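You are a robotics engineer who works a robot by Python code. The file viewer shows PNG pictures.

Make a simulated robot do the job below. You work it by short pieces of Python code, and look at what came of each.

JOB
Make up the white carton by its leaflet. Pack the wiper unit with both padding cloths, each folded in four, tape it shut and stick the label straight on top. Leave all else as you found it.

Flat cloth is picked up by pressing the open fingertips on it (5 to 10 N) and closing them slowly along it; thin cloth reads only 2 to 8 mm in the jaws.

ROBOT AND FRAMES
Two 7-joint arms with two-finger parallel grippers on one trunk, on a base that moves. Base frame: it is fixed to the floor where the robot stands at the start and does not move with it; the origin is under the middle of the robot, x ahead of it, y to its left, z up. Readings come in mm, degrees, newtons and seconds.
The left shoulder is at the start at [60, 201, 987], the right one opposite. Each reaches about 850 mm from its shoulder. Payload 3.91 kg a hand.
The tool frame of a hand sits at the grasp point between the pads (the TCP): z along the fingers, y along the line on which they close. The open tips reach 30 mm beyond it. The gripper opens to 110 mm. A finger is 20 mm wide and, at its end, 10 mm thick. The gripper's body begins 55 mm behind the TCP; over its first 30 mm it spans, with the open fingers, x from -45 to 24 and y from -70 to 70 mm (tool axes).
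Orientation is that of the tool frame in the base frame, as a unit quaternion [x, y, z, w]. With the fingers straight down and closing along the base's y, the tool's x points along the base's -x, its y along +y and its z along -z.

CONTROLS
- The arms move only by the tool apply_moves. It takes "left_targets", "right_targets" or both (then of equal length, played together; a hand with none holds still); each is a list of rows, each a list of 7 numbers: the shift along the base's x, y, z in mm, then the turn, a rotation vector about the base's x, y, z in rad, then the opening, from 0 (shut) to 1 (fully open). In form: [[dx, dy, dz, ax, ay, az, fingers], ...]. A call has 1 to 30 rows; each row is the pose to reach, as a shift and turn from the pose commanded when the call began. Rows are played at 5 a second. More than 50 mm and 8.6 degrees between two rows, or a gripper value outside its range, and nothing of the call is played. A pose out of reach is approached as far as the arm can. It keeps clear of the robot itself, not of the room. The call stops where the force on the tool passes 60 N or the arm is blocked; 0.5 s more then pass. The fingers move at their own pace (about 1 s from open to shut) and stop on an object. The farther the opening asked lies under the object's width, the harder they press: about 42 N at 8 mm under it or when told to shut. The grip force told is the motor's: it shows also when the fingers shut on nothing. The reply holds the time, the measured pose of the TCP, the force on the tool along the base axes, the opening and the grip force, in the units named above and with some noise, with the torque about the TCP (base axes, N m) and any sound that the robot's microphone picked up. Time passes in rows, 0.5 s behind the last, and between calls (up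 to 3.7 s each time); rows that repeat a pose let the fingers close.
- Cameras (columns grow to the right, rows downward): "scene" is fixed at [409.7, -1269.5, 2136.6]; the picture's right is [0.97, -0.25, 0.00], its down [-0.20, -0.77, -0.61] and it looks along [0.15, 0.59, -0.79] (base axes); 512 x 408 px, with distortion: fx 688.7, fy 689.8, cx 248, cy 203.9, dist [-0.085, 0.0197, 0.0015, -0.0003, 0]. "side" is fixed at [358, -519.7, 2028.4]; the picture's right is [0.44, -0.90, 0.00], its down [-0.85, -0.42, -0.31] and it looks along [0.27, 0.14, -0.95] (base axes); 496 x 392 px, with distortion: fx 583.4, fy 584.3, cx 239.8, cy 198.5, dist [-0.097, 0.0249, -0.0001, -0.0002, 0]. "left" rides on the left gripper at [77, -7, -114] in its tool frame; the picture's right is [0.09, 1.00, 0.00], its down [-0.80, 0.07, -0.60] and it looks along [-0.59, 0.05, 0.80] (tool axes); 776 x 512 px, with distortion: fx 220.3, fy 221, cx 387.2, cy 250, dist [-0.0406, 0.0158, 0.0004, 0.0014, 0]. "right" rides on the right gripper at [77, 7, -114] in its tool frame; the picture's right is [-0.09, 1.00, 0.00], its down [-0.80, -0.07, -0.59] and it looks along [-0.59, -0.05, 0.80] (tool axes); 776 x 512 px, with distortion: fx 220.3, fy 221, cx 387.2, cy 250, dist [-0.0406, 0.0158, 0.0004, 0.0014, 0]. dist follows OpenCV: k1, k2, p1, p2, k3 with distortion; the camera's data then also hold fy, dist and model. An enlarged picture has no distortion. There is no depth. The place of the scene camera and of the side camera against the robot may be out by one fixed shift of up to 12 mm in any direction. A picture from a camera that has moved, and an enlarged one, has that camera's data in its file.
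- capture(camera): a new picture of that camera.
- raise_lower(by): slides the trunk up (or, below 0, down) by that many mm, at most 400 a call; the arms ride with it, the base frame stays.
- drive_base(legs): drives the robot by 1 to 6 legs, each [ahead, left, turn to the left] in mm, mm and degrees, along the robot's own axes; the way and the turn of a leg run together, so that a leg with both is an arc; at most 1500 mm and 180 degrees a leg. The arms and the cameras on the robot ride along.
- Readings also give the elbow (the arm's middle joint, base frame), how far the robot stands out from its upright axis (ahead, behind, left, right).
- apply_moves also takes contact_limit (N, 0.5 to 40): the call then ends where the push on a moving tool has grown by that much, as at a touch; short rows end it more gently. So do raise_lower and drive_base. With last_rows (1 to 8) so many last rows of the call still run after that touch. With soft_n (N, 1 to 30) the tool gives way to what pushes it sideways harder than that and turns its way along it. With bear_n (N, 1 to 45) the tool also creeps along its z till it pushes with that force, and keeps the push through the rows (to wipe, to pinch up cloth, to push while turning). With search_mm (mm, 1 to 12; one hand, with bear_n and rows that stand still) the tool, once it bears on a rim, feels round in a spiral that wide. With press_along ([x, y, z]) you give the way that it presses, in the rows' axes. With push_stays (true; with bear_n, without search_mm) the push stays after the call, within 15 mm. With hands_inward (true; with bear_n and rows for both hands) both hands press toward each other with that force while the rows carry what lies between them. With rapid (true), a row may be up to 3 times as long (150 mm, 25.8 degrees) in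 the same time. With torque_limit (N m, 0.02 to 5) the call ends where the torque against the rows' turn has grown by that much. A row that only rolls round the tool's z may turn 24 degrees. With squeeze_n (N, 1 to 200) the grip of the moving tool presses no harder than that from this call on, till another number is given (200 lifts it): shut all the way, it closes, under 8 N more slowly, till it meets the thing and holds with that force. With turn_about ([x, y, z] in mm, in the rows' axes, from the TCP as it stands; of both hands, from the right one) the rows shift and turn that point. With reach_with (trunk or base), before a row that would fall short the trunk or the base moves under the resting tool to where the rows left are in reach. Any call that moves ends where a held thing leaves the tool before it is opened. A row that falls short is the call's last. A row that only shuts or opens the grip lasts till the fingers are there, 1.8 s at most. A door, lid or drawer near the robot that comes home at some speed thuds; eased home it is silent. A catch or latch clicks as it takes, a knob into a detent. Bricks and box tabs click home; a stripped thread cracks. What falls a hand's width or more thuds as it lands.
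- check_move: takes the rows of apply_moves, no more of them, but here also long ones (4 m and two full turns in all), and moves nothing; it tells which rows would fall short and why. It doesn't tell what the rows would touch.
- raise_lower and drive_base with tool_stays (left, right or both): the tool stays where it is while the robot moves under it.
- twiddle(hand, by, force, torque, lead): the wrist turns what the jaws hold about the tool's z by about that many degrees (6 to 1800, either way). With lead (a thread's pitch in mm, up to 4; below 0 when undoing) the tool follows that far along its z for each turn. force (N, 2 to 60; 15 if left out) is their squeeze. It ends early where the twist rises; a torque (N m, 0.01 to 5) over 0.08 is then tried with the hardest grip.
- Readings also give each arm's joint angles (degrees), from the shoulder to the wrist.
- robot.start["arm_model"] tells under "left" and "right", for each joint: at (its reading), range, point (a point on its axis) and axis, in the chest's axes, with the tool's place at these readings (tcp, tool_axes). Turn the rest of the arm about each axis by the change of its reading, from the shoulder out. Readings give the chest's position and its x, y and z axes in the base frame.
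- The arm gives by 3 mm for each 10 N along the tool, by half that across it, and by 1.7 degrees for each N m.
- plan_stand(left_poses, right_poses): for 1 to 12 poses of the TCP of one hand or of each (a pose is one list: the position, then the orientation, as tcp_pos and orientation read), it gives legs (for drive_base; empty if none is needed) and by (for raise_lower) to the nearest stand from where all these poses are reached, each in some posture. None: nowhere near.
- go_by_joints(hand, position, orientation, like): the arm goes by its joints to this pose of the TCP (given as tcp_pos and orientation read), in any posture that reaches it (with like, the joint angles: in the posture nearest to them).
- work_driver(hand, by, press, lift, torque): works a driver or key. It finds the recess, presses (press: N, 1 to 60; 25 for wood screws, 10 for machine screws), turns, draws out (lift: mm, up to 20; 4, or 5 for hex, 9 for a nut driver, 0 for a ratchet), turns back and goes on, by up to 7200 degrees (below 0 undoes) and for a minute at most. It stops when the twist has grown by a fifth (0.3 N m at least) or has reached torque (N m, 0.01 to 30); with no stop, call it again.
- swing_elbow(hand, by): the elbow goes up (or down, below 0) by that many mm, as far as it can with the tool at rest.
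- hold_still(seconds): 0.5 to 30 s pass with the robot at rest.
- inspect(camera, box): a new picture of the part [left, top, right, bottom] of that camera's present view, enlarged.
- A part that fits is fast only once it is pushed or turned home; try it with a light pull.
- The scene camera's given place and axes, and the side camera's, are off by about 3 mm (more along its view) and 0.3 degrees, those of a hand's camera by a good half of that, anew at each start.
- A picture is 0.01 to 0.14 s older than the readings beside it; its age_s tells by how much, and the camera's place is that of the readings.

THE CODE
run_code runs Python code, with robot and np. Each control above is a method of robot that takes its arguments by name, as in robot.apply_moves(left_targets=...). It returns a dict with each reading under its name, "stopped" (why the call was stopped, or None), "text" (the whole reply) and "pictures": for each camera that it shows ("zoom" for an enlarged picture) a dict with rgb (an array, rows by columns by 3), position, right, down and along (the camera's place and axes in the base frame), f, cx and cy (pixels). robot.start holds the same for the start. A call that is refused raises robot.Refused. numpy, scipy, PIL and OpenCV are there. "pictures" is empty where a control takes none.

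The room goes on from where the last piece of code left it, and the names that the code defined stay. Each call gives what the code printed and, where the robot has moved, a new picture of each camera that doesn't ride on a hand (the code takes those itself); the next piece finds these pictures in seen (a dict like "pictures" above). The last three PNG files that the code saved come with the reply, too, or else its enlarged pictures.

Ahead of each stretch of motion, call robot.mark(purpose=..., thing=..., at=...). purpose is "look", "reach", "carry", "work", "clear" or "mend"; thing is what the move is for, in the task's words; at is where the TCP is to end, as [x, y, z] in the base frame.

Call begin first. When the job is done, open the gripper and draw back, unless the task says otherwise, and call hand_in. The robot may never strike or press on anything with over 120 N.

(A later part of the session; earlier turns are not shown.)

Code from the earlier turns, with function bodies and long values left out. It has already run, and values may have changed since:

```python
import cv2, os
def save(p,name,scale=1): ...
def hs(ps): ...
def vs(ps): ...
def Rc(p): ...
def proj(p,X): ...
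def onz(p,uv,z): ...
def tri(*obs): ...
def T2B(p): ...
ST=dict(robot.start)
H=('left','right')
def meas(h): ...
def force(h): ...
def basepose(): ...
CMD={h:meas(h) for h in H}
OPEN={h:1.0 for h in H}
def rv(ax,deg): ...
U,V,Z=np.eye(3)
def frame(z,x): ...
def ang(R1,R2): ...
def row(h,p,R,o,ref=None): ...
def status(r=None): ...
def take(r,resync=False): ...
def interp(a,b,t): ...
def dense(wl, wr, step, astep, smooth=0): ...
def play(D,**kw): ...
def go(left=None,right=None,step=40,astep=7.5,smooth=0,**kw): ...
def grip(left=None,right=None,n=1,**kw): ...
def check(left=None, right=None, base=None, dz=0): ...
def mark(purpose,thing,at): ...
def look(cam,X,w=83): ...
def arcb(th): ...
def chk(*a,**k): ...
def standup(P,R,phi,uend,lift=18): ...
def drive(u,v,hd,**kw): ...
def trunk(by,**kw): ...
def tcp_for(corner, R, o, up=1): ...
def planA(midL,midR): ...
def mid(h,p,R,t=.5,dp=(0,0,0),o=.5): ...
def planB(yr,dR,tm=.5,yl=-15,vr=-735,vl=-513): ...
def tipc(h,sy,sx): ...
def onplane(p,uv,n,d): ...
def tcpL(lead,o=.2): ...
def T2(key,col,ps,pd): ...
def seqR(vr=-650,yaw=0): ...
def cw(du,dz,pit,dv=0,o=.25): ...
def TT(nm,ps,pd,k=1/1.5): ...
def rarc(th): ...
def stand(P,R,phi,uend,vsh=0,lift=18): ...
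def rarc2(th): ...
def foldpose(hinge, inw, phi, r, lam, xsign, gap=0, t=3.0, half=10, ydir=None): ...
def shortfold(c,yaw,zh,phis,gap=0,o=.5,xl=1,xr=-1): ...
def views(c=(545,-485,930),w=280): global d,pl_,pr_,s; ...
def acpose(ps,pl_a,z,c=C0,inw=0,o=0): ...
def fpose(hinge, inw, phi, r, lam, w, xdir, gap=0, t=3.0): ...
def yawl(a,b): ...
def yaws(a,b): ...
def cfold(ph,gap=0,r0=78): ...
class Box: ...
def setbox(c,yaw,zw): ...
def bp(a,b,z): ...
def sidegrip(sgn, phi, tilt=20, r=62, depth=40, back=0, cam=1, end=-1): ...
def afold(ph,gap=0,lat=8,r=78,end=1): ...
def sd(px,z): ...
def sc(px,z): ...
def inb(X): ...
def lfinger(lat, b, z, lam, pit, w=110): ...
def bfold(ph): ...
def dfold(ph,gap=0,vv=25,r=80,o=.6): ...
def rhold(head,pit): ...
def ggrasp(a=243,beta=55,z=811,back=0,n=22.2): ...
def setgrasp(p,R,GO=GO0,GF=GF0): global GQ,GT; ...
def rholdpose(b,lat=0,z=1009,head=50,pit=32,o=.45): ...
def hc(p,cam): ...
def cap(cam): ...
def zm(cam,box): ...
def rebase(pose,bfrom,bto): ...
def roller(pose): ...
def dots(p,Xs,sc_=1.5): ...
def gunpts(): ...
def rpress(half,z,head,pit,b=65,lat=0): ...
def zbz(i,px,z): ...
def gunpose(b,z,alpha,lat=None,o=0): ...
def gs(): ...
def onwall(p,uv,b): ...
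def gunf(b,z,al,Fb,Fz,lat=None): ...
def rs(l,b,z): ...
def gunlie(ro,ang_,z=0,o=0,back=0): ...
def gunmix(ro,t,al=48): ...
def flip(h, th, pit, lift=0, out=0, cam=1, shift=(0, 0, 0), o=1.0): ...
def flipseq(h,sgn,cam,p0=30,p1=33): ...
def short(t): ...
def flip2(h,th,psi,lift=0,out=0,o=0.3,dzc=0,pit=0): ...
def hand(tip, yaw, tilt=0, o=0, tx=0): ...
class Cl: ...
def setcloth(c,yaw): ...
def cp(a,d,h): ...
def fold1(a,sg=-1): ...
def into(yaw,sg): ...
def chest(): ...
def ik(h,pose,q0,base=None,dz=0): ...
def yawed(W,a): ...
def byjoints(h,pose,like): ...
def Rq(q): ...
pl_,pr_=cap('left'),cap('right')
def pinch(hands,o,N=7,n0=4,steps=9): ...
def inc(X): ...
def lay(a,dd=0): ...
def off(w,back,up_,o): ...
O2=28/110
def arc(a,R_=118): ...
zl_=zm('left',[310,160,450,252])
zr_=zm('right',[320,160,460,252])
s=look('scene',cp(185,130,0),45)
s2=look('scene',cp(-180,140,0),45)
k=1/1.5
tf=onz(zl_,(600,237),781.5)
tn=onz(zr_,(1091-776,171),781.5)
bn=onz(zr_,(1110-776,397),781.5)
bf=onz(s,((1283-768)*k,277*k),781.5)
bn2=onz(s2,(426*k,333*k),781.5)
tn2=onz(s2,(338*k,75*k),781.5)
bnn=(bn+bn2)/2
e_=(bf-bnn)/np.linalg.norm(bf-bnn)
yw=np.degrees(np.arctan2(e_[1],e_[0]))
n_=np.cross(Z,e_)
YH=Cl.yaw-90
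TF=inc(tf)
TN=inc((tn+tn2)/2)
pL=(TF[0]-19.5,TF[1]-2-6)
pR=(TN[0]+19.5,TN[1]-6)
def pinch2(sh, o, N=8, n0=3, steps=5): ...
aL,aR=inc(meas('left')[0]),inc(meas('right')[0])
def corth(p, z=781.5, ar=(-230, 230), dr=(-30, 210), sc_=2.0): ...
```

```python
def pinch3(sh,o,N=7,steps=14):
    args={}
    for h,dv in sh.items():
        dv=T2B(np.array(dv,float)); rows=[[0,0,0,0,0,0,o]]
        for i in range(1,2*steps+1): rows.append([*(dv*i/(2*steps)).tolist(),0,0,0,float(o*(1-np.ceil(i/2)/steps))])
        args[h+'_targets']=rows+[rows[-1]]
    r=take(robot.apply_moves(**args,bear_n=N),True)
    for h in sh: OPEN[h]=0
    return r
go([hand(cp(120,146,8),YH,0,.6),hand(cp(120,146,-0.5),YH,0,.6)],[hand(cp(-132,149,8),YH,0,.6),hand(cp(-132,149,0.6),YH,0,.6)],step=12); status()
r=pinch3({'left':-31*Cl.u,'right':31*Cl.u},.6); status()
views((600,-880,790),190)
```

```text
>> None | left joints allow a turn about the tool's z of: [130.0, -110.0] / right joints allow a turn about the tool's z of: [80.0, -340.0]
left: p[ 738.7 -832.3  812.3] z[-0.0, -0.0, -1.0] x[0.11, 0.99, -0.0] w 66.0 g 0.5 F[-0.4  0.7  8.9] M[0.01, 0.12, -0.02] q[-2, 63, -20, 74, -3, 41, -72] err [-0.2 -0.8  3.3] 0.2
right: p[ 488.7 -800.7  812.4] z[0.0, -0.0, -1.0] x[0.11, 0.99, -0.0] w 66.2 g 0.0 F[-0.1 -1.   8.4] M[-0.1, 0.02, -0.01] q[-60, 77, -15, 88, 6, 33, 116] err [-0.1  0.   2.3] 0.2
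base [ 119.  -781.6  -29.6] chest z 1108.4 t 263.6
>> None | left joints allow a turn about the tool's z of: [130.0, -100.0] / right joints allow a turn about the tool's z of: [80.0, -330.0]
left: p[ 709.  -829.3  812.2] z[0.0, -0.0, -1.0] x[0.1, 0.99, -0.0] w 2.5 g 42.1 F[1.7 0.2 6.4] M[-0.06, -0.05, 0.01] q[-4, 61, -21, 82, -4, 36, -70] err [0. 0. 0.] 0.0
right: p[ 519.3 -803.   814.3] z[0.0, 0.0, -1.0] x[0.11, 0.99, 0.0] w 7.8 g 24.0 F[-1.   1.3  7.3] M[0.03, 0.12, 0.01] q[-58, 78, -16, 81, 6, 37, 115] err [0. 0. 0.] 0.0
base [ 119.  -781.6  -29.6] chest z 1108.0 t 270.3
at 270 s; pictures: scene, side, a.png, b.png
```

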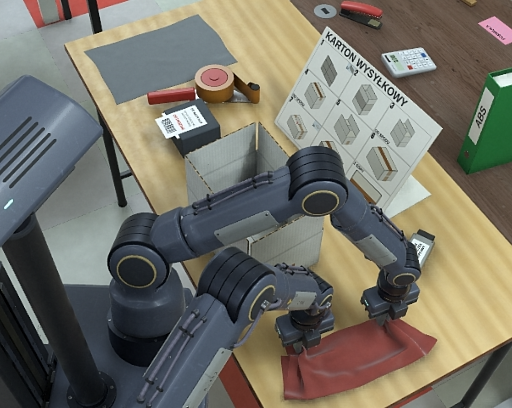

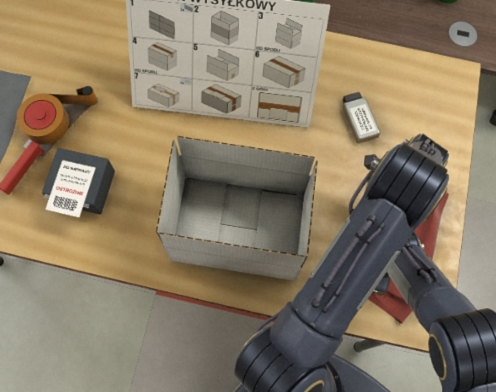

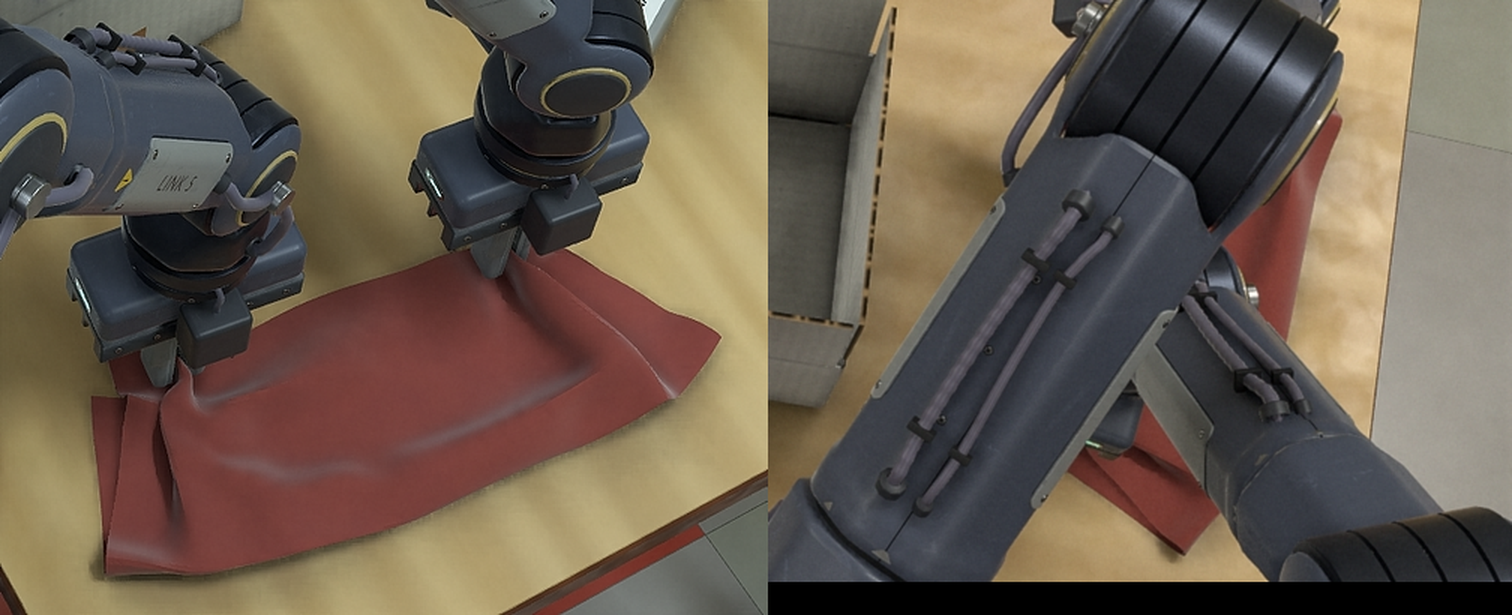

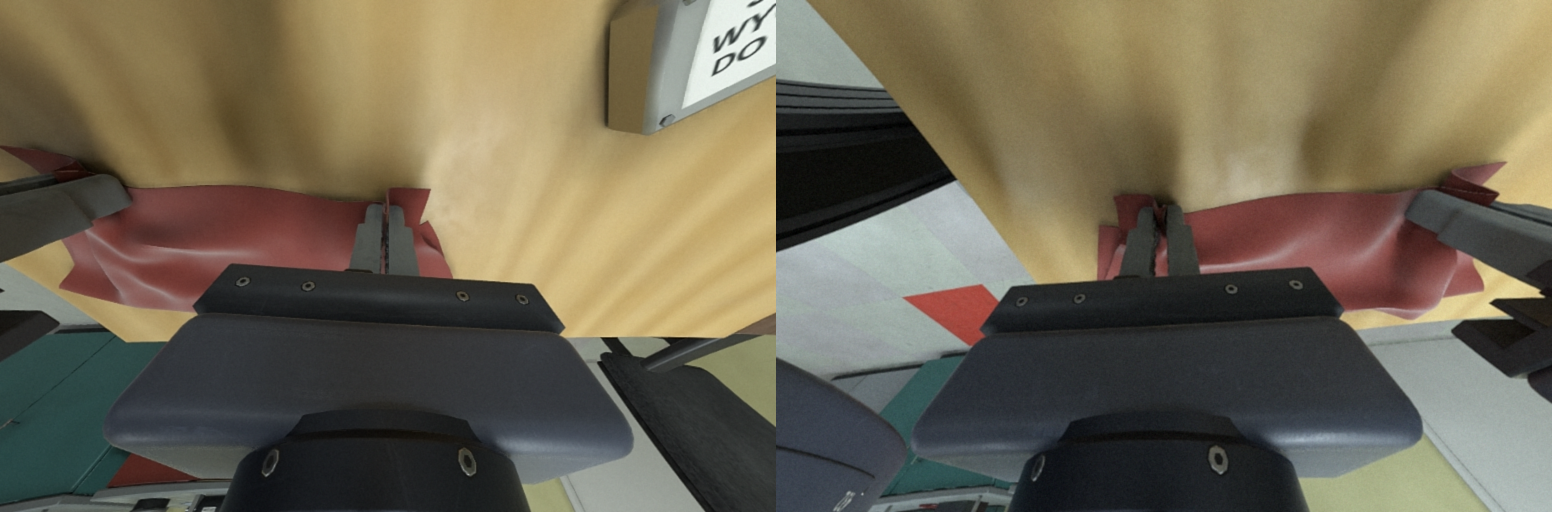

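```python
z1=look('scene',cp(-115,90,5),75); z2=look('scene',cp(115,85,5),75); save(hs([z1,z2]),'a.png',1.5)
zl_=zm('left',[330,170,460,256]); zr_=zm('right',[310,170,440,256]); save(hs([zl_,zr_]),'b.png')
zl2=zm('left',[0,120,200,300]); zr2=zm('right',[576,120,776,300]); save(hs([zl2,zr2]),'c.png')
```

```text
at 270 s; pictures: a.png, b.png, c.png
```

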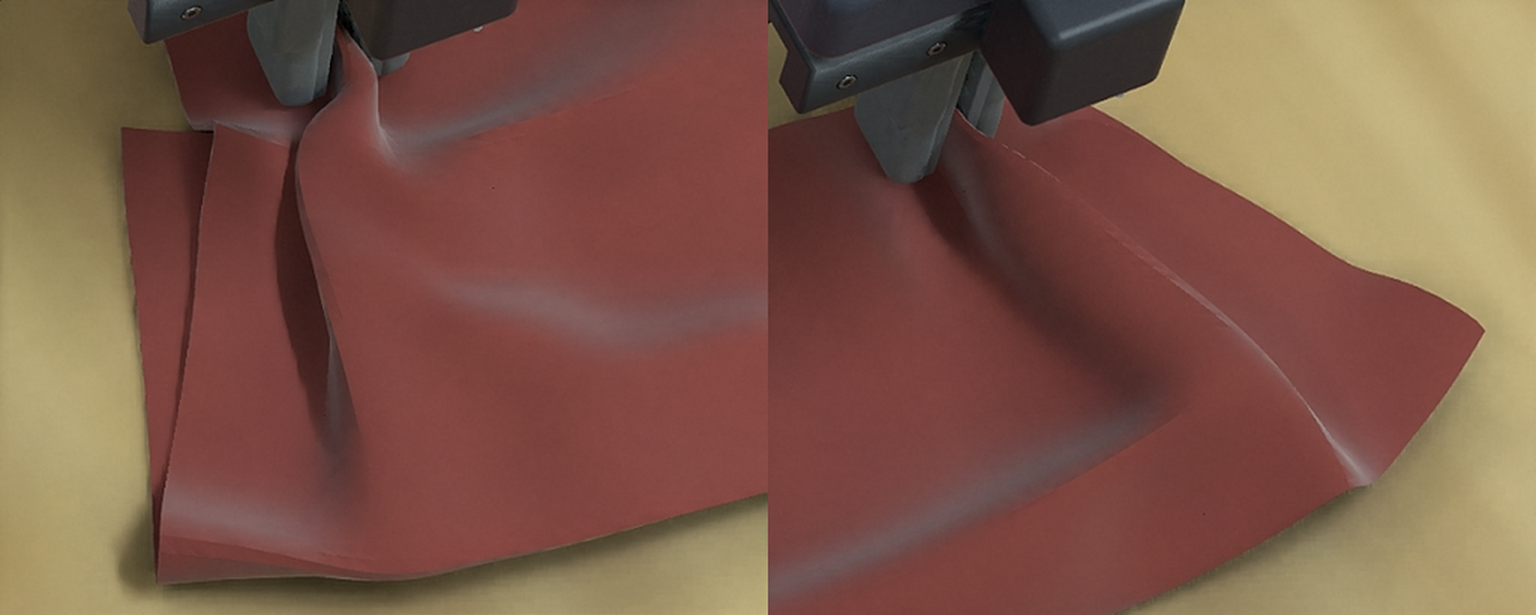

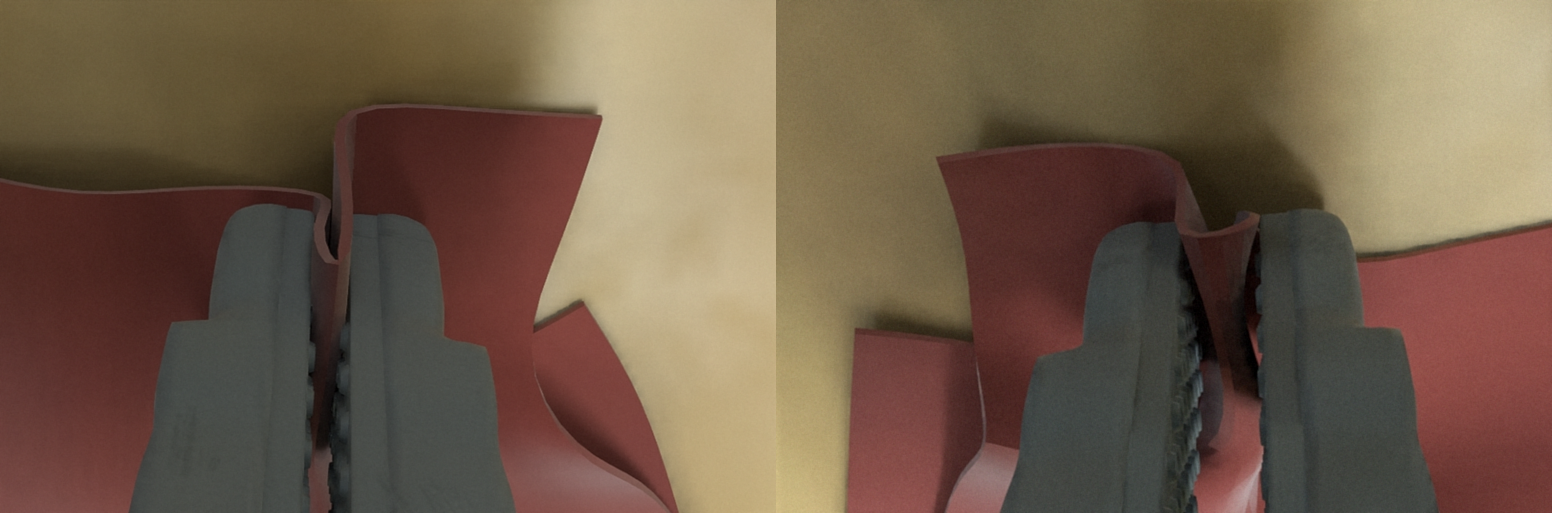

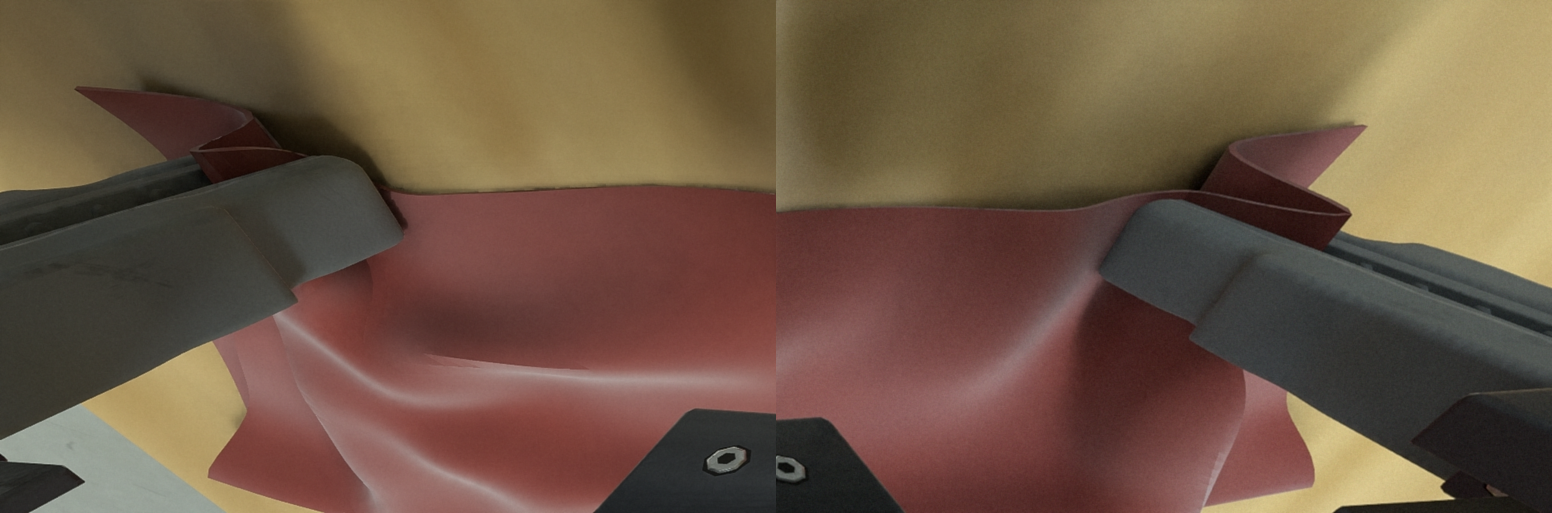

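```python
def unpinch(sh,o,N=6,steps=10,extra=0):
    args={}
    for h,dv in sh.items():
        dv=T2B(np.array(dv,float)); w0=ST[h+'_width']/110
        rows=[[*(dv*i/steps).tolist(),0,0,0,float(w0+(o-w0)*i/steps)] for i in range(1,steps+1)]
        args[h+'_targets']=rows+[rows[-1]]*2
    r=take(robot.apply_moves(**args,bear_n=N),True)
    for h in sh: OPEN[h]=o
    return r
mark('mend','red cloth: spread it flat again',hand(cp(125,146,0),0)[0])
r=unpinch({'left':34*Cl.u,'right':-34*Cl.u},.64); status()
views((600,-880,790),190)
```

```text
>> None | left joints allow a turn about the tool's z of: [130.0, -120.0] / right joints allow a turn about the tool's z of: [90.0, -340.0]
left: p[ 741.7 -832.8  812.1] z[-0.01, -0.0, -1.0] x[0.11, 0.99, -0.0] w 69.7 g 0.1 F[-2.4  0.   7.3] M[-0.04, -0.0, -0.03] q[-1, 64, -19, 73, -4, 42, -72] err [0. 0. 0.] 0.0
right: p[ 485.9 -800.3  812.3] z[0.0, 0.0, -1.0] x[0.11, 0.99, 0.0] w 70.4 g 0.0 F[ 2.1 -0.5  4.3] M[-0.0, 0.07, 0.02] q[-61, 76, -15, 89, 6, 32, 116] err [0. 0. 0.] 0.0
base [ 119.  -781.7  -29.6] chest z 1108.0 t 273.1
at 273 s; pictures: scene, side, a.png, b.png
```

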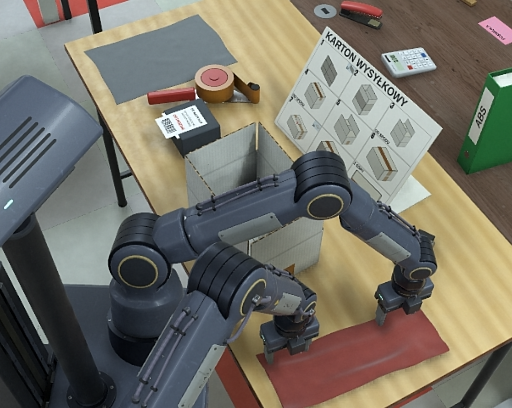

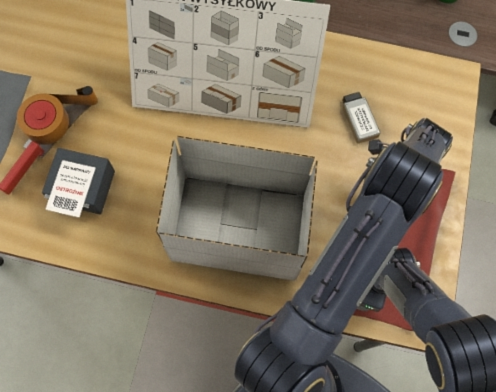

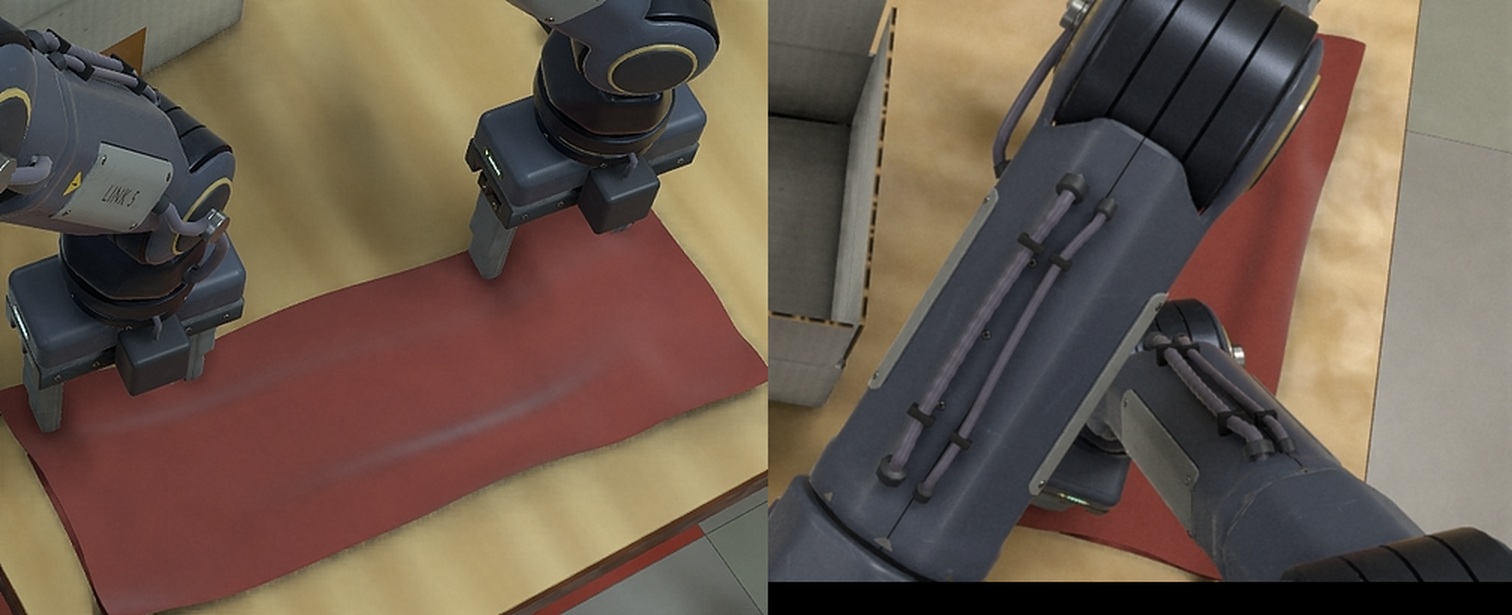

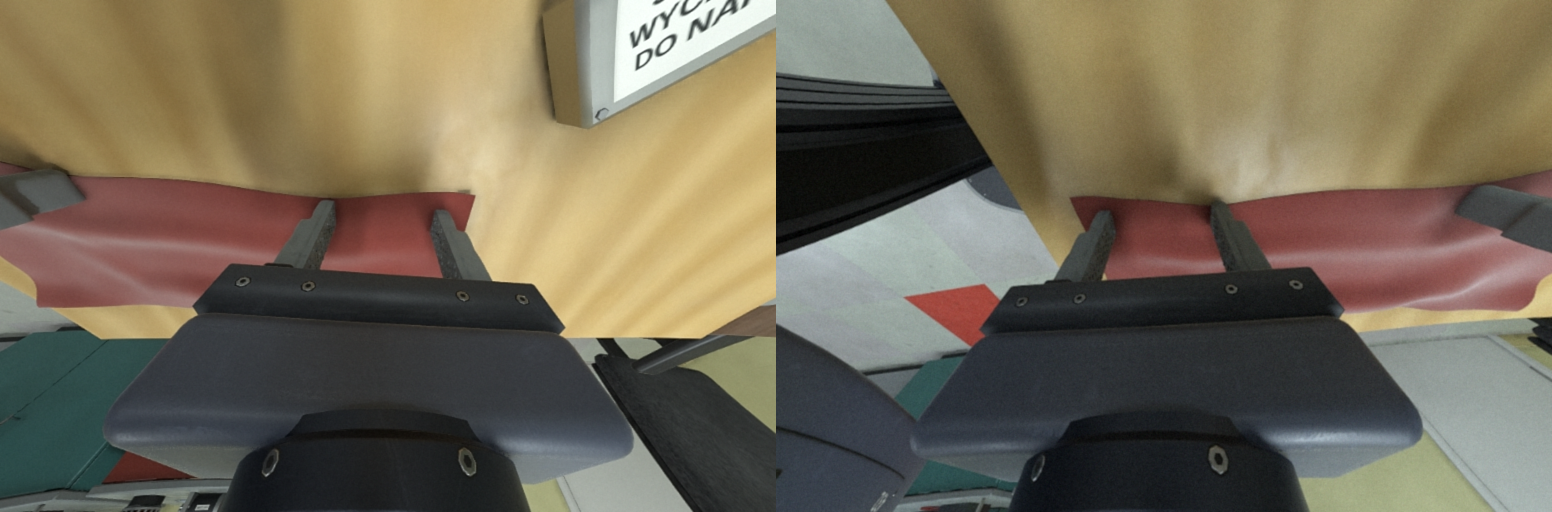

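```python
for h in H: CMD[h]=(meas(h)[0]-0.42*force(h)[2]*Z,meas(h)[1])
VT=22
def vh(h,a,d_,z,o=0,t=0):
    # both hands on one cross line: jaws close along the strip, wrists lean apart; t>0: wrists lean toward -a
    yaw=Cl.yaw+(-90 if h=='left' else 90)
    p,R,_=hand((0,0,0),yaw,0,0,VT); Q=rv(Cl.v,-t); R=Q@R
    return cp(a,d_,z+2.2)-30*R[:,2],R,o
def fold2(h,a0,d_):
    return [vh(h,a0,d_,0,.6),vh(h,a0+5,d_,40),vh(h,a0+35,d_,195),vh(h,a0+15,d_,160,0,6),vh(h,a0-35,d_,100,0,15),vh(h,a0-90,d_,50,0,24),vh(h,a0-140,d_,20,0,30)]
aL,aR=inc(meas('left')[0]),inc(meas('right')[0])
LP=[hand(cp(aL[0],aL[1],25),YH,0,.62),hand(cp(110,150,50),YH,0,.6,8),hand(cp(80,145,55),YH,0,.6,15),hand(cp(45,135,50),YH,0,.6,20),vh('left',17,120,35,.6)]
RP=[hand(cp(aR[0],aR[1],25),YH,0,.62),hand(cp(-135,90,55),YH+60,0,.6,4),hand(cp(-100,30,60),YH+120,0,.6,12),hand(cp(-40,25,50),YH+170,0,.6,20),vh('right',17,40,35,.6)]
print(vh('left',0,0,0,0,30)[1][:,2],vh('right',0,0,0,0,30)[1][:,2])
print(chk(LP+fold2('left',17,120),RP+fold2('right',17,40))[:500])
```

```text
[ 0.4 -0.4 -0.8] [ 0.5  0.3 -0.8]
right hand would fall short: row 9, 10, 11, 12 (row 9: joint 7 at its end (1 is at the shoulder); short by 9.0 mm and 76.0 degrees; another posture of the arm reaches the last pose; with reach_with the robot looks for a place from which the rows are in reach)
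at 273 s; pictures: scene, side
```

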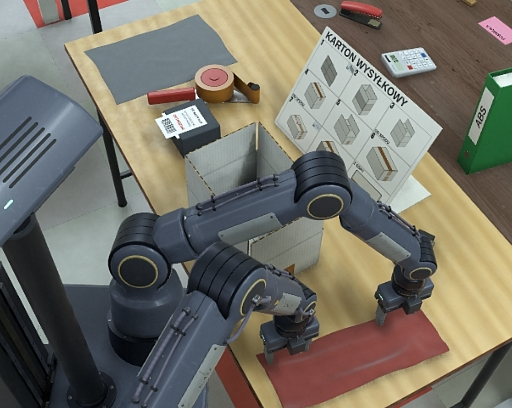

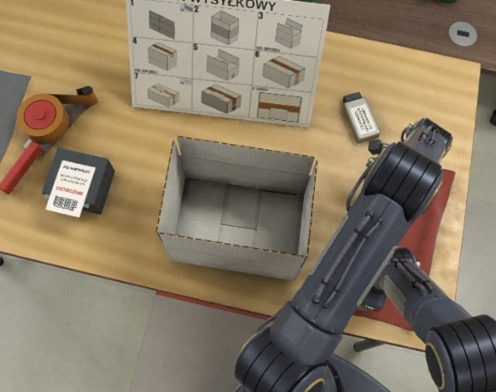

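```python
def fold2(h,a0,d_,sg=-1,T=30,s0=35):
    W=[vh(h,a0,d_,0,.6),vh(h,a0-sg*5,d_,40),vh(h,a0-sg*s0,d_,195)]
    for da,z_,f_ in ((20,160,.2),(70,100,.5),(125,50,.8),(175,20,1)): W.append(vh(h,a0-sg*s0+sg*da,d_,z_,0,-sg*T*f_))
    return W
for sg,T,s0 in ((-1,20,35),(-1,10,35),(-1,20,80),(-1,30,90),(1,20,110),(1,30,130),(1,15,90),(1,25,150)):
    a0=-sg*17
    print(sg,T,s0,short(chk(LP+fold2('left',a0,120,sg,T,s0),RP+fold2('right',a0,40,sg,T,s0))))
q=np.array(ST['right_joint angles'],float)
for w in RP+fold2('right',17,40): q,e=ik('right',w,q); print(np.round(q),round(e,1))
```

```text
-1 20 35 right: row 9, 10, 11, 12 (row 9: joint 7 at its end; short by 9.0 mm and 79.0 degrees
-1 10 35 right: row 9, 10, 11, 12 (row 9: joint 7 at its end; short by 9.0 mm and 82.0 degrees
-1 20 80 right: row 9, 10, 11, 12 (row 9: joint 7 at its end; short by 9.0 mm and 95.0 degrees
-1 30 90 right: row 9, 10, 11, 12 (row 9: joint 7 at its end; short by 10.0 mm and 97.0 degrees
1 20 110 right: row 12 (row 12: joint 4 at its end; short by 8.0 mm and 1.0 degrees
1 30 130 right: row 12 (row 12: joint 4 at its end; short by 21.0 mm and 2.0 degrees
1 15 90 right: row 12 (row 12: joint 4 at its end; short by 10.0 mm and 1.0 degrees
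1 25 150 OK
[-61.  73. -16.  89.   6.  35. 116.] 0.0
[-51.  64.  -7.  99. -20.  32.  71.] 0.0
[-29.  58.   4. 104. -45.  23.  19.] 0.0
[ -3.  70.  30.  85. -44.  42. -50.] 0.0
[ -5.  81.  36.  64. -41.  55. -68.] 0.0
[ -4.  85.  34.  62. -42.  52. -69.] 0.0
[ -5.  81.  36.  62. -41.  56. -68.] 0.0
[-12.  72.  41.  50. -36.  75. -69.] 0.0
[ -7.  68.  40.  67. -39.  59. -65.] 0.0
[ -3.  64.  33.  91. -49.  33. -56.] 0.0
[-21.  59.   3. 109. -41.  -4. -57.] 0.0
[-31.  65. -10. 121. -27. -29. -67.] 0.0
at 273 s; pictures: scene, side
```

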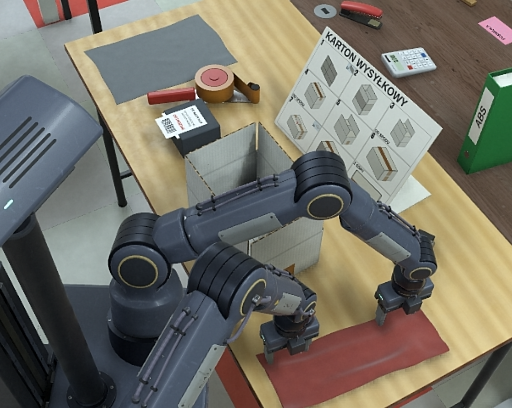

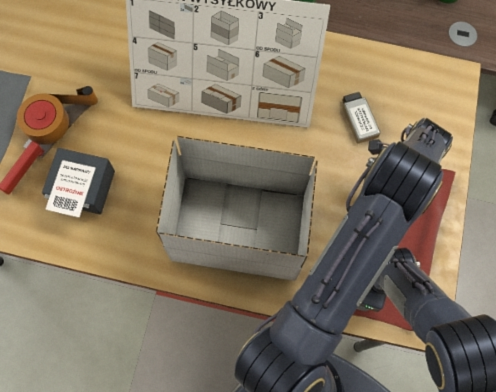

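```python
mark('reach','red padding cloth, for the cross fold',vh('left',17,120,0)[0])
go(LP[:3],RP[:3],step=35,astep=8.4,smooth=1); 
for h in H: print(np.round(meas(h)[0]-CMD[h][0],1))
go(LP[3:],RP[3:],step=35,astep=8.4,smooth=1); status()
for h in H: CMD[h]=meas(h)
for sg,T,s0 in ((-1,30,35),(-1,20,35),(-1,25,60)):
    print(sg,T,s0,short(chk(fold2('left',17,120,sg,T,s0),fold2('right',17,40,sg,T,s0))))
views((600,-880,790),190)
save(vs([corth(s,sc_=2.5),corth(pl_,sc_=2.5)]),'c.png')
```

```text
>> None | left joints allow a turn about the tool's z of: [130.0, -300.0] / right joints allow a turn about the tool's z of: [240.0, -210.0]
[-0.3  0.4  1. ]
[-0.7 -0.6 -0.2]
>> None | left joints allow a turn about the tool's z of: [140.0, -310.0] / right joints allow a turn about the tool's z of: [280.0, -110.0]
left: p[ 634.3 -834.9  845.4] z[-0.04, -0.37, -0.93] x[0.1, 0.92, -0.37] w 66.7 g 0.0 F[0.3 0.7 0.5] M[-0.03, 0.02, -0.02] q[14, 46, 0, 104, 6, 21, -88] err [-0.6 -0.1  0.9] 0.3
right: p[ 623.1 -937.2  844.3] z[0.04, 0.37, -0.93] x[-0.11, -0.92, -0.38] w 67.4 g 0.1 F[ 0.1  0.4 -0.1] M[-0.03, -0.01, 0.01] q[-4, 82, 38, 65, -44, 55, -66] err [-0.5 -0.6 -0.2] 0.3
base [ 119.  -781.7  -29.6] chest z 1107.6 t 279.1
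-1 30 35 OK
-1 20 35 OK
-1 25 60 OK
at 279 s; pictures: scene, side, a.png, b.png, c.png
```

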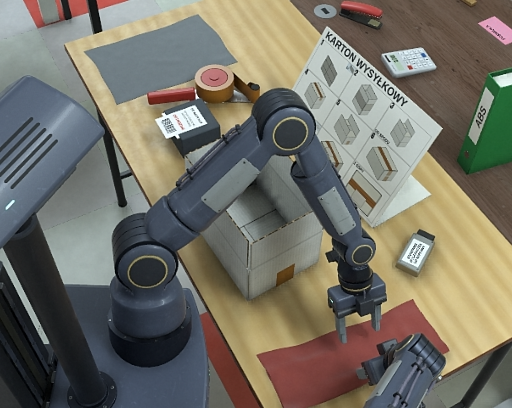

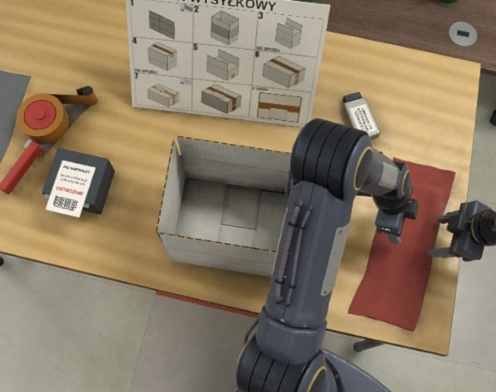

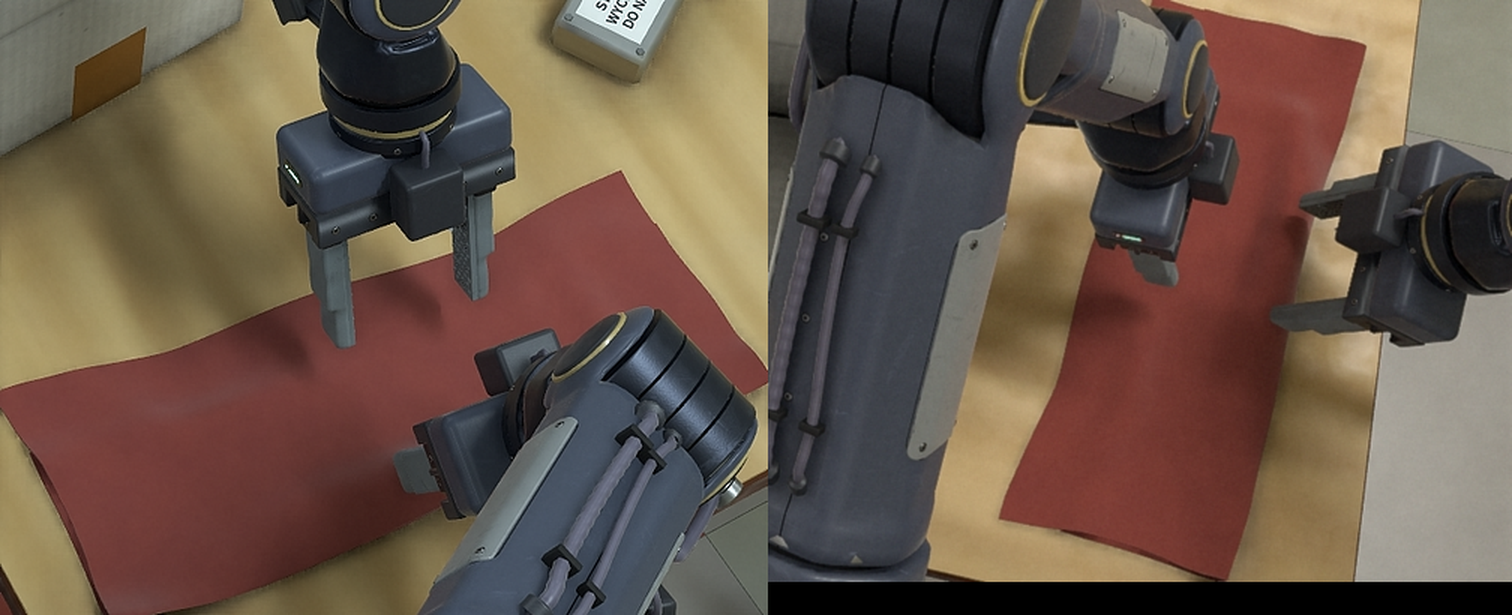

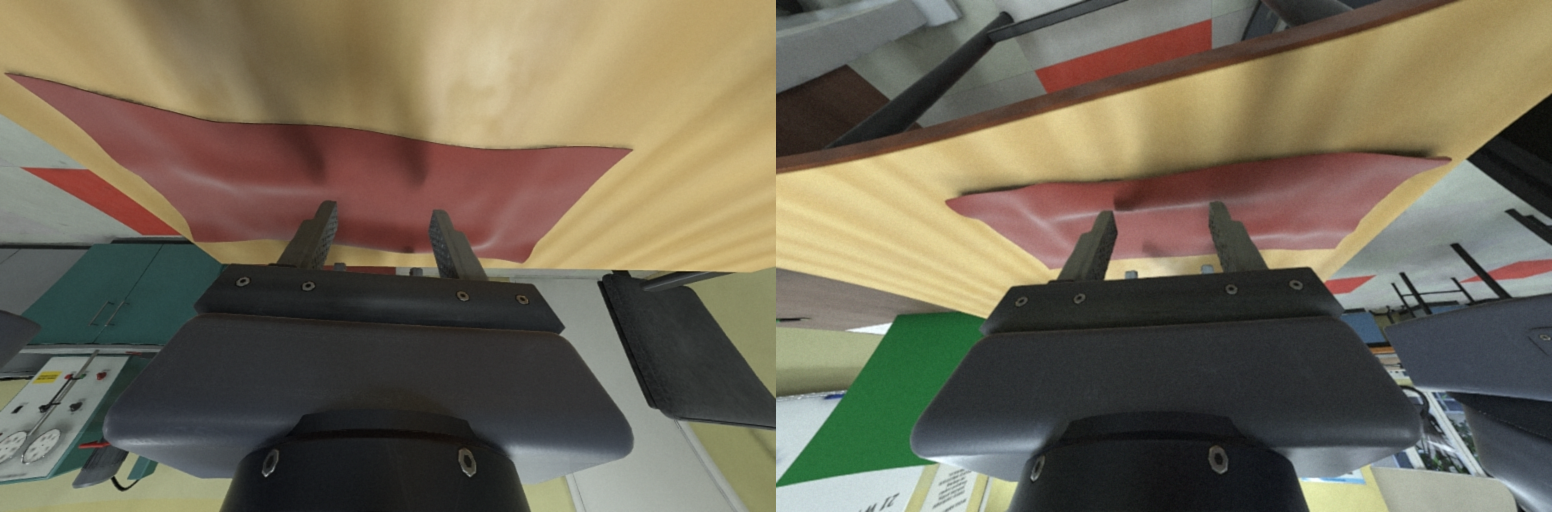

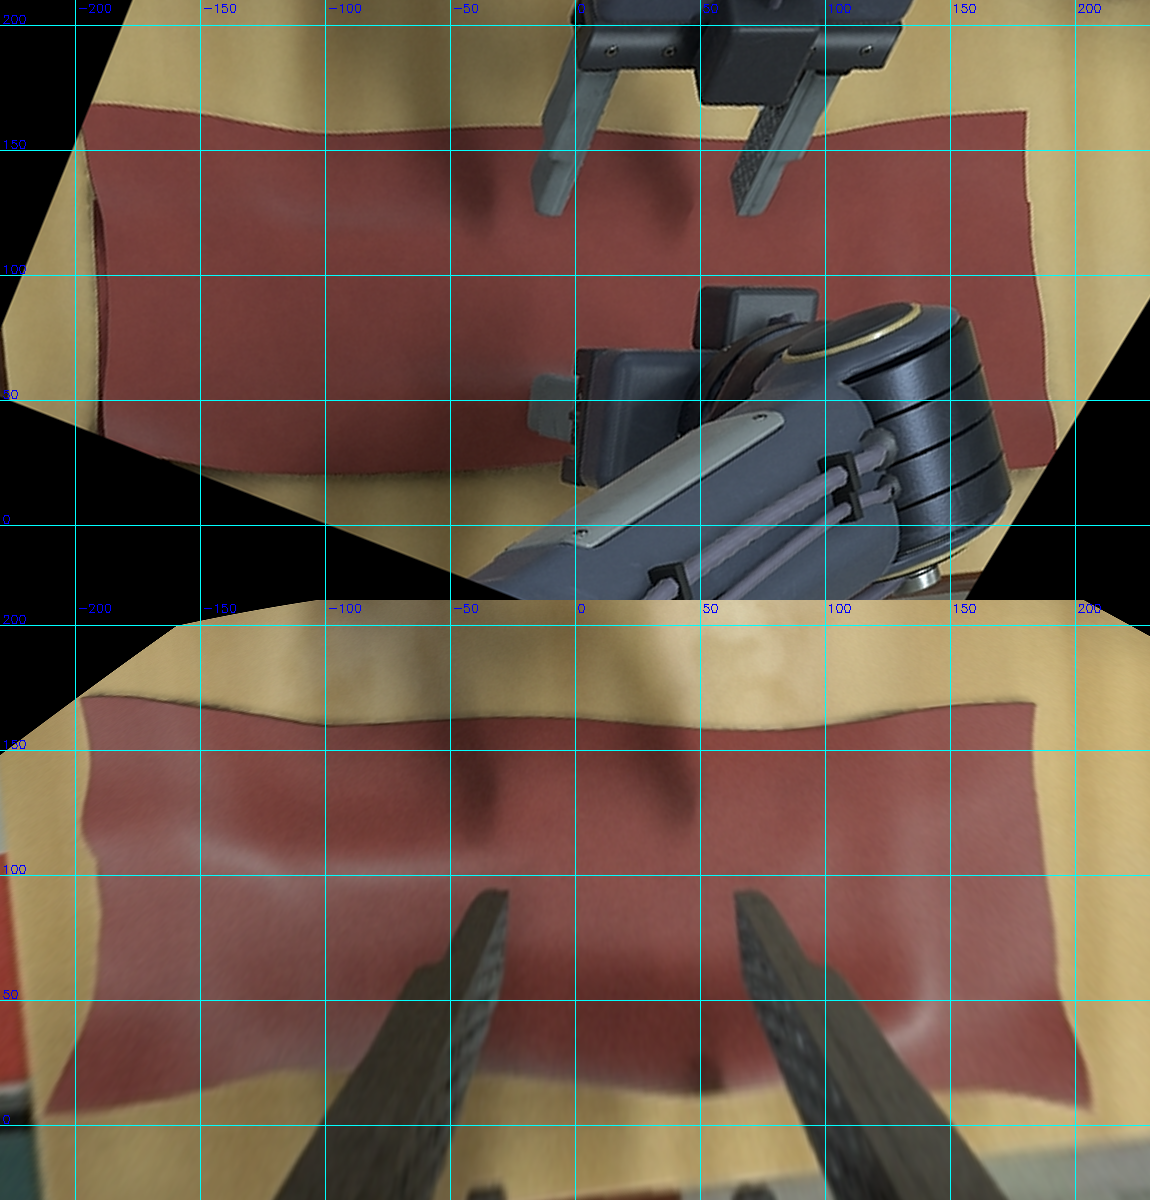

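```python
t=short(chk(fold2('left',15,109),fold2('right',15,42))); print(t)
if t=='OK':
    go([vh('left',15,109,14,.6),vh('left',15,109,2.5,.6)],[vh('right',15,42,14,.6),vh('right',15,42,3,.6)],step=14); status()
    mark('work','pinch up the red cloth across its middle',meas('left')[0])
    r=pinch(H,.6,N=7,n0=4,steps=9); status()
    views((600,-880,790),190)
    save(vs([corth(s,sc_=2.5),corth(pl_,sc_=2.5)]),'c.png')
```

```text
OK
>> None | left joints allow a turn about the tool's z of: [140.0, -310.0] / right joints allow a turn about the tool's z of: [280.0, -110.0]
left: p[ 631.7 -845.3  813.7] z[-0.04, -0.37, -0.93] x[0.1, 0.92, -0.37] w 66.7 g 0.1 F[0.  0.1 5.2] M[0.02, 0.11, -0.04] q[15, 52, 1, 102, 6, 18, -88] err [-0.   0.2  1.7] 0.2
right: p[ 622.3 -934.3  813.8] z[0.04, 0.37, -0.93] x[-0.1, -0.92, -0.37] w 63.5 g 0.3 F[-0.1  0.8  4.6] M[-0.02, -0.03, 0.03] q[-4, 85, 36, 63, -45, 53, -68] err [0.4 0.2 1.3] 0.4
base [ 119.  -781.6  -29.6] chest z 1107.6 t 280.7
>> None | left joints allow a turn about the tool's z of: [140.0, -310.0] / right joints allow a turn about the tool's z of: [280.0, -110.0]
left: p[ 632.  -846.5  813.6] z[-0.04, -0.38, -0.93] x[0.11, 0.92, -0.38] w 3.7 g 42.1 F[ 0.9 -1.1  7.7] M[-0.05, 0.02, -0.07] q[15, 52, 1, 102, 6, 18, -89] err [0. 0. 0.] 0.0
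right: p[ 621.9 -933.2  813.7] z[0.04, 0.37, -0.93] x[-0.1, -0.92, -0.38] w 3.5 g 42.6 F[-0.1  1.3  8.5] M[0.02, 0.08, 0.04] q[-4, 85, 36, 63, -45, 53, -68] err [0. 0. 0.] 0.0
base [ 119.  -781.6  -29.6] chest z 1107.7 t 286.5
at 287 s; pictures: scene, side, a.png, b.png, c.png
```

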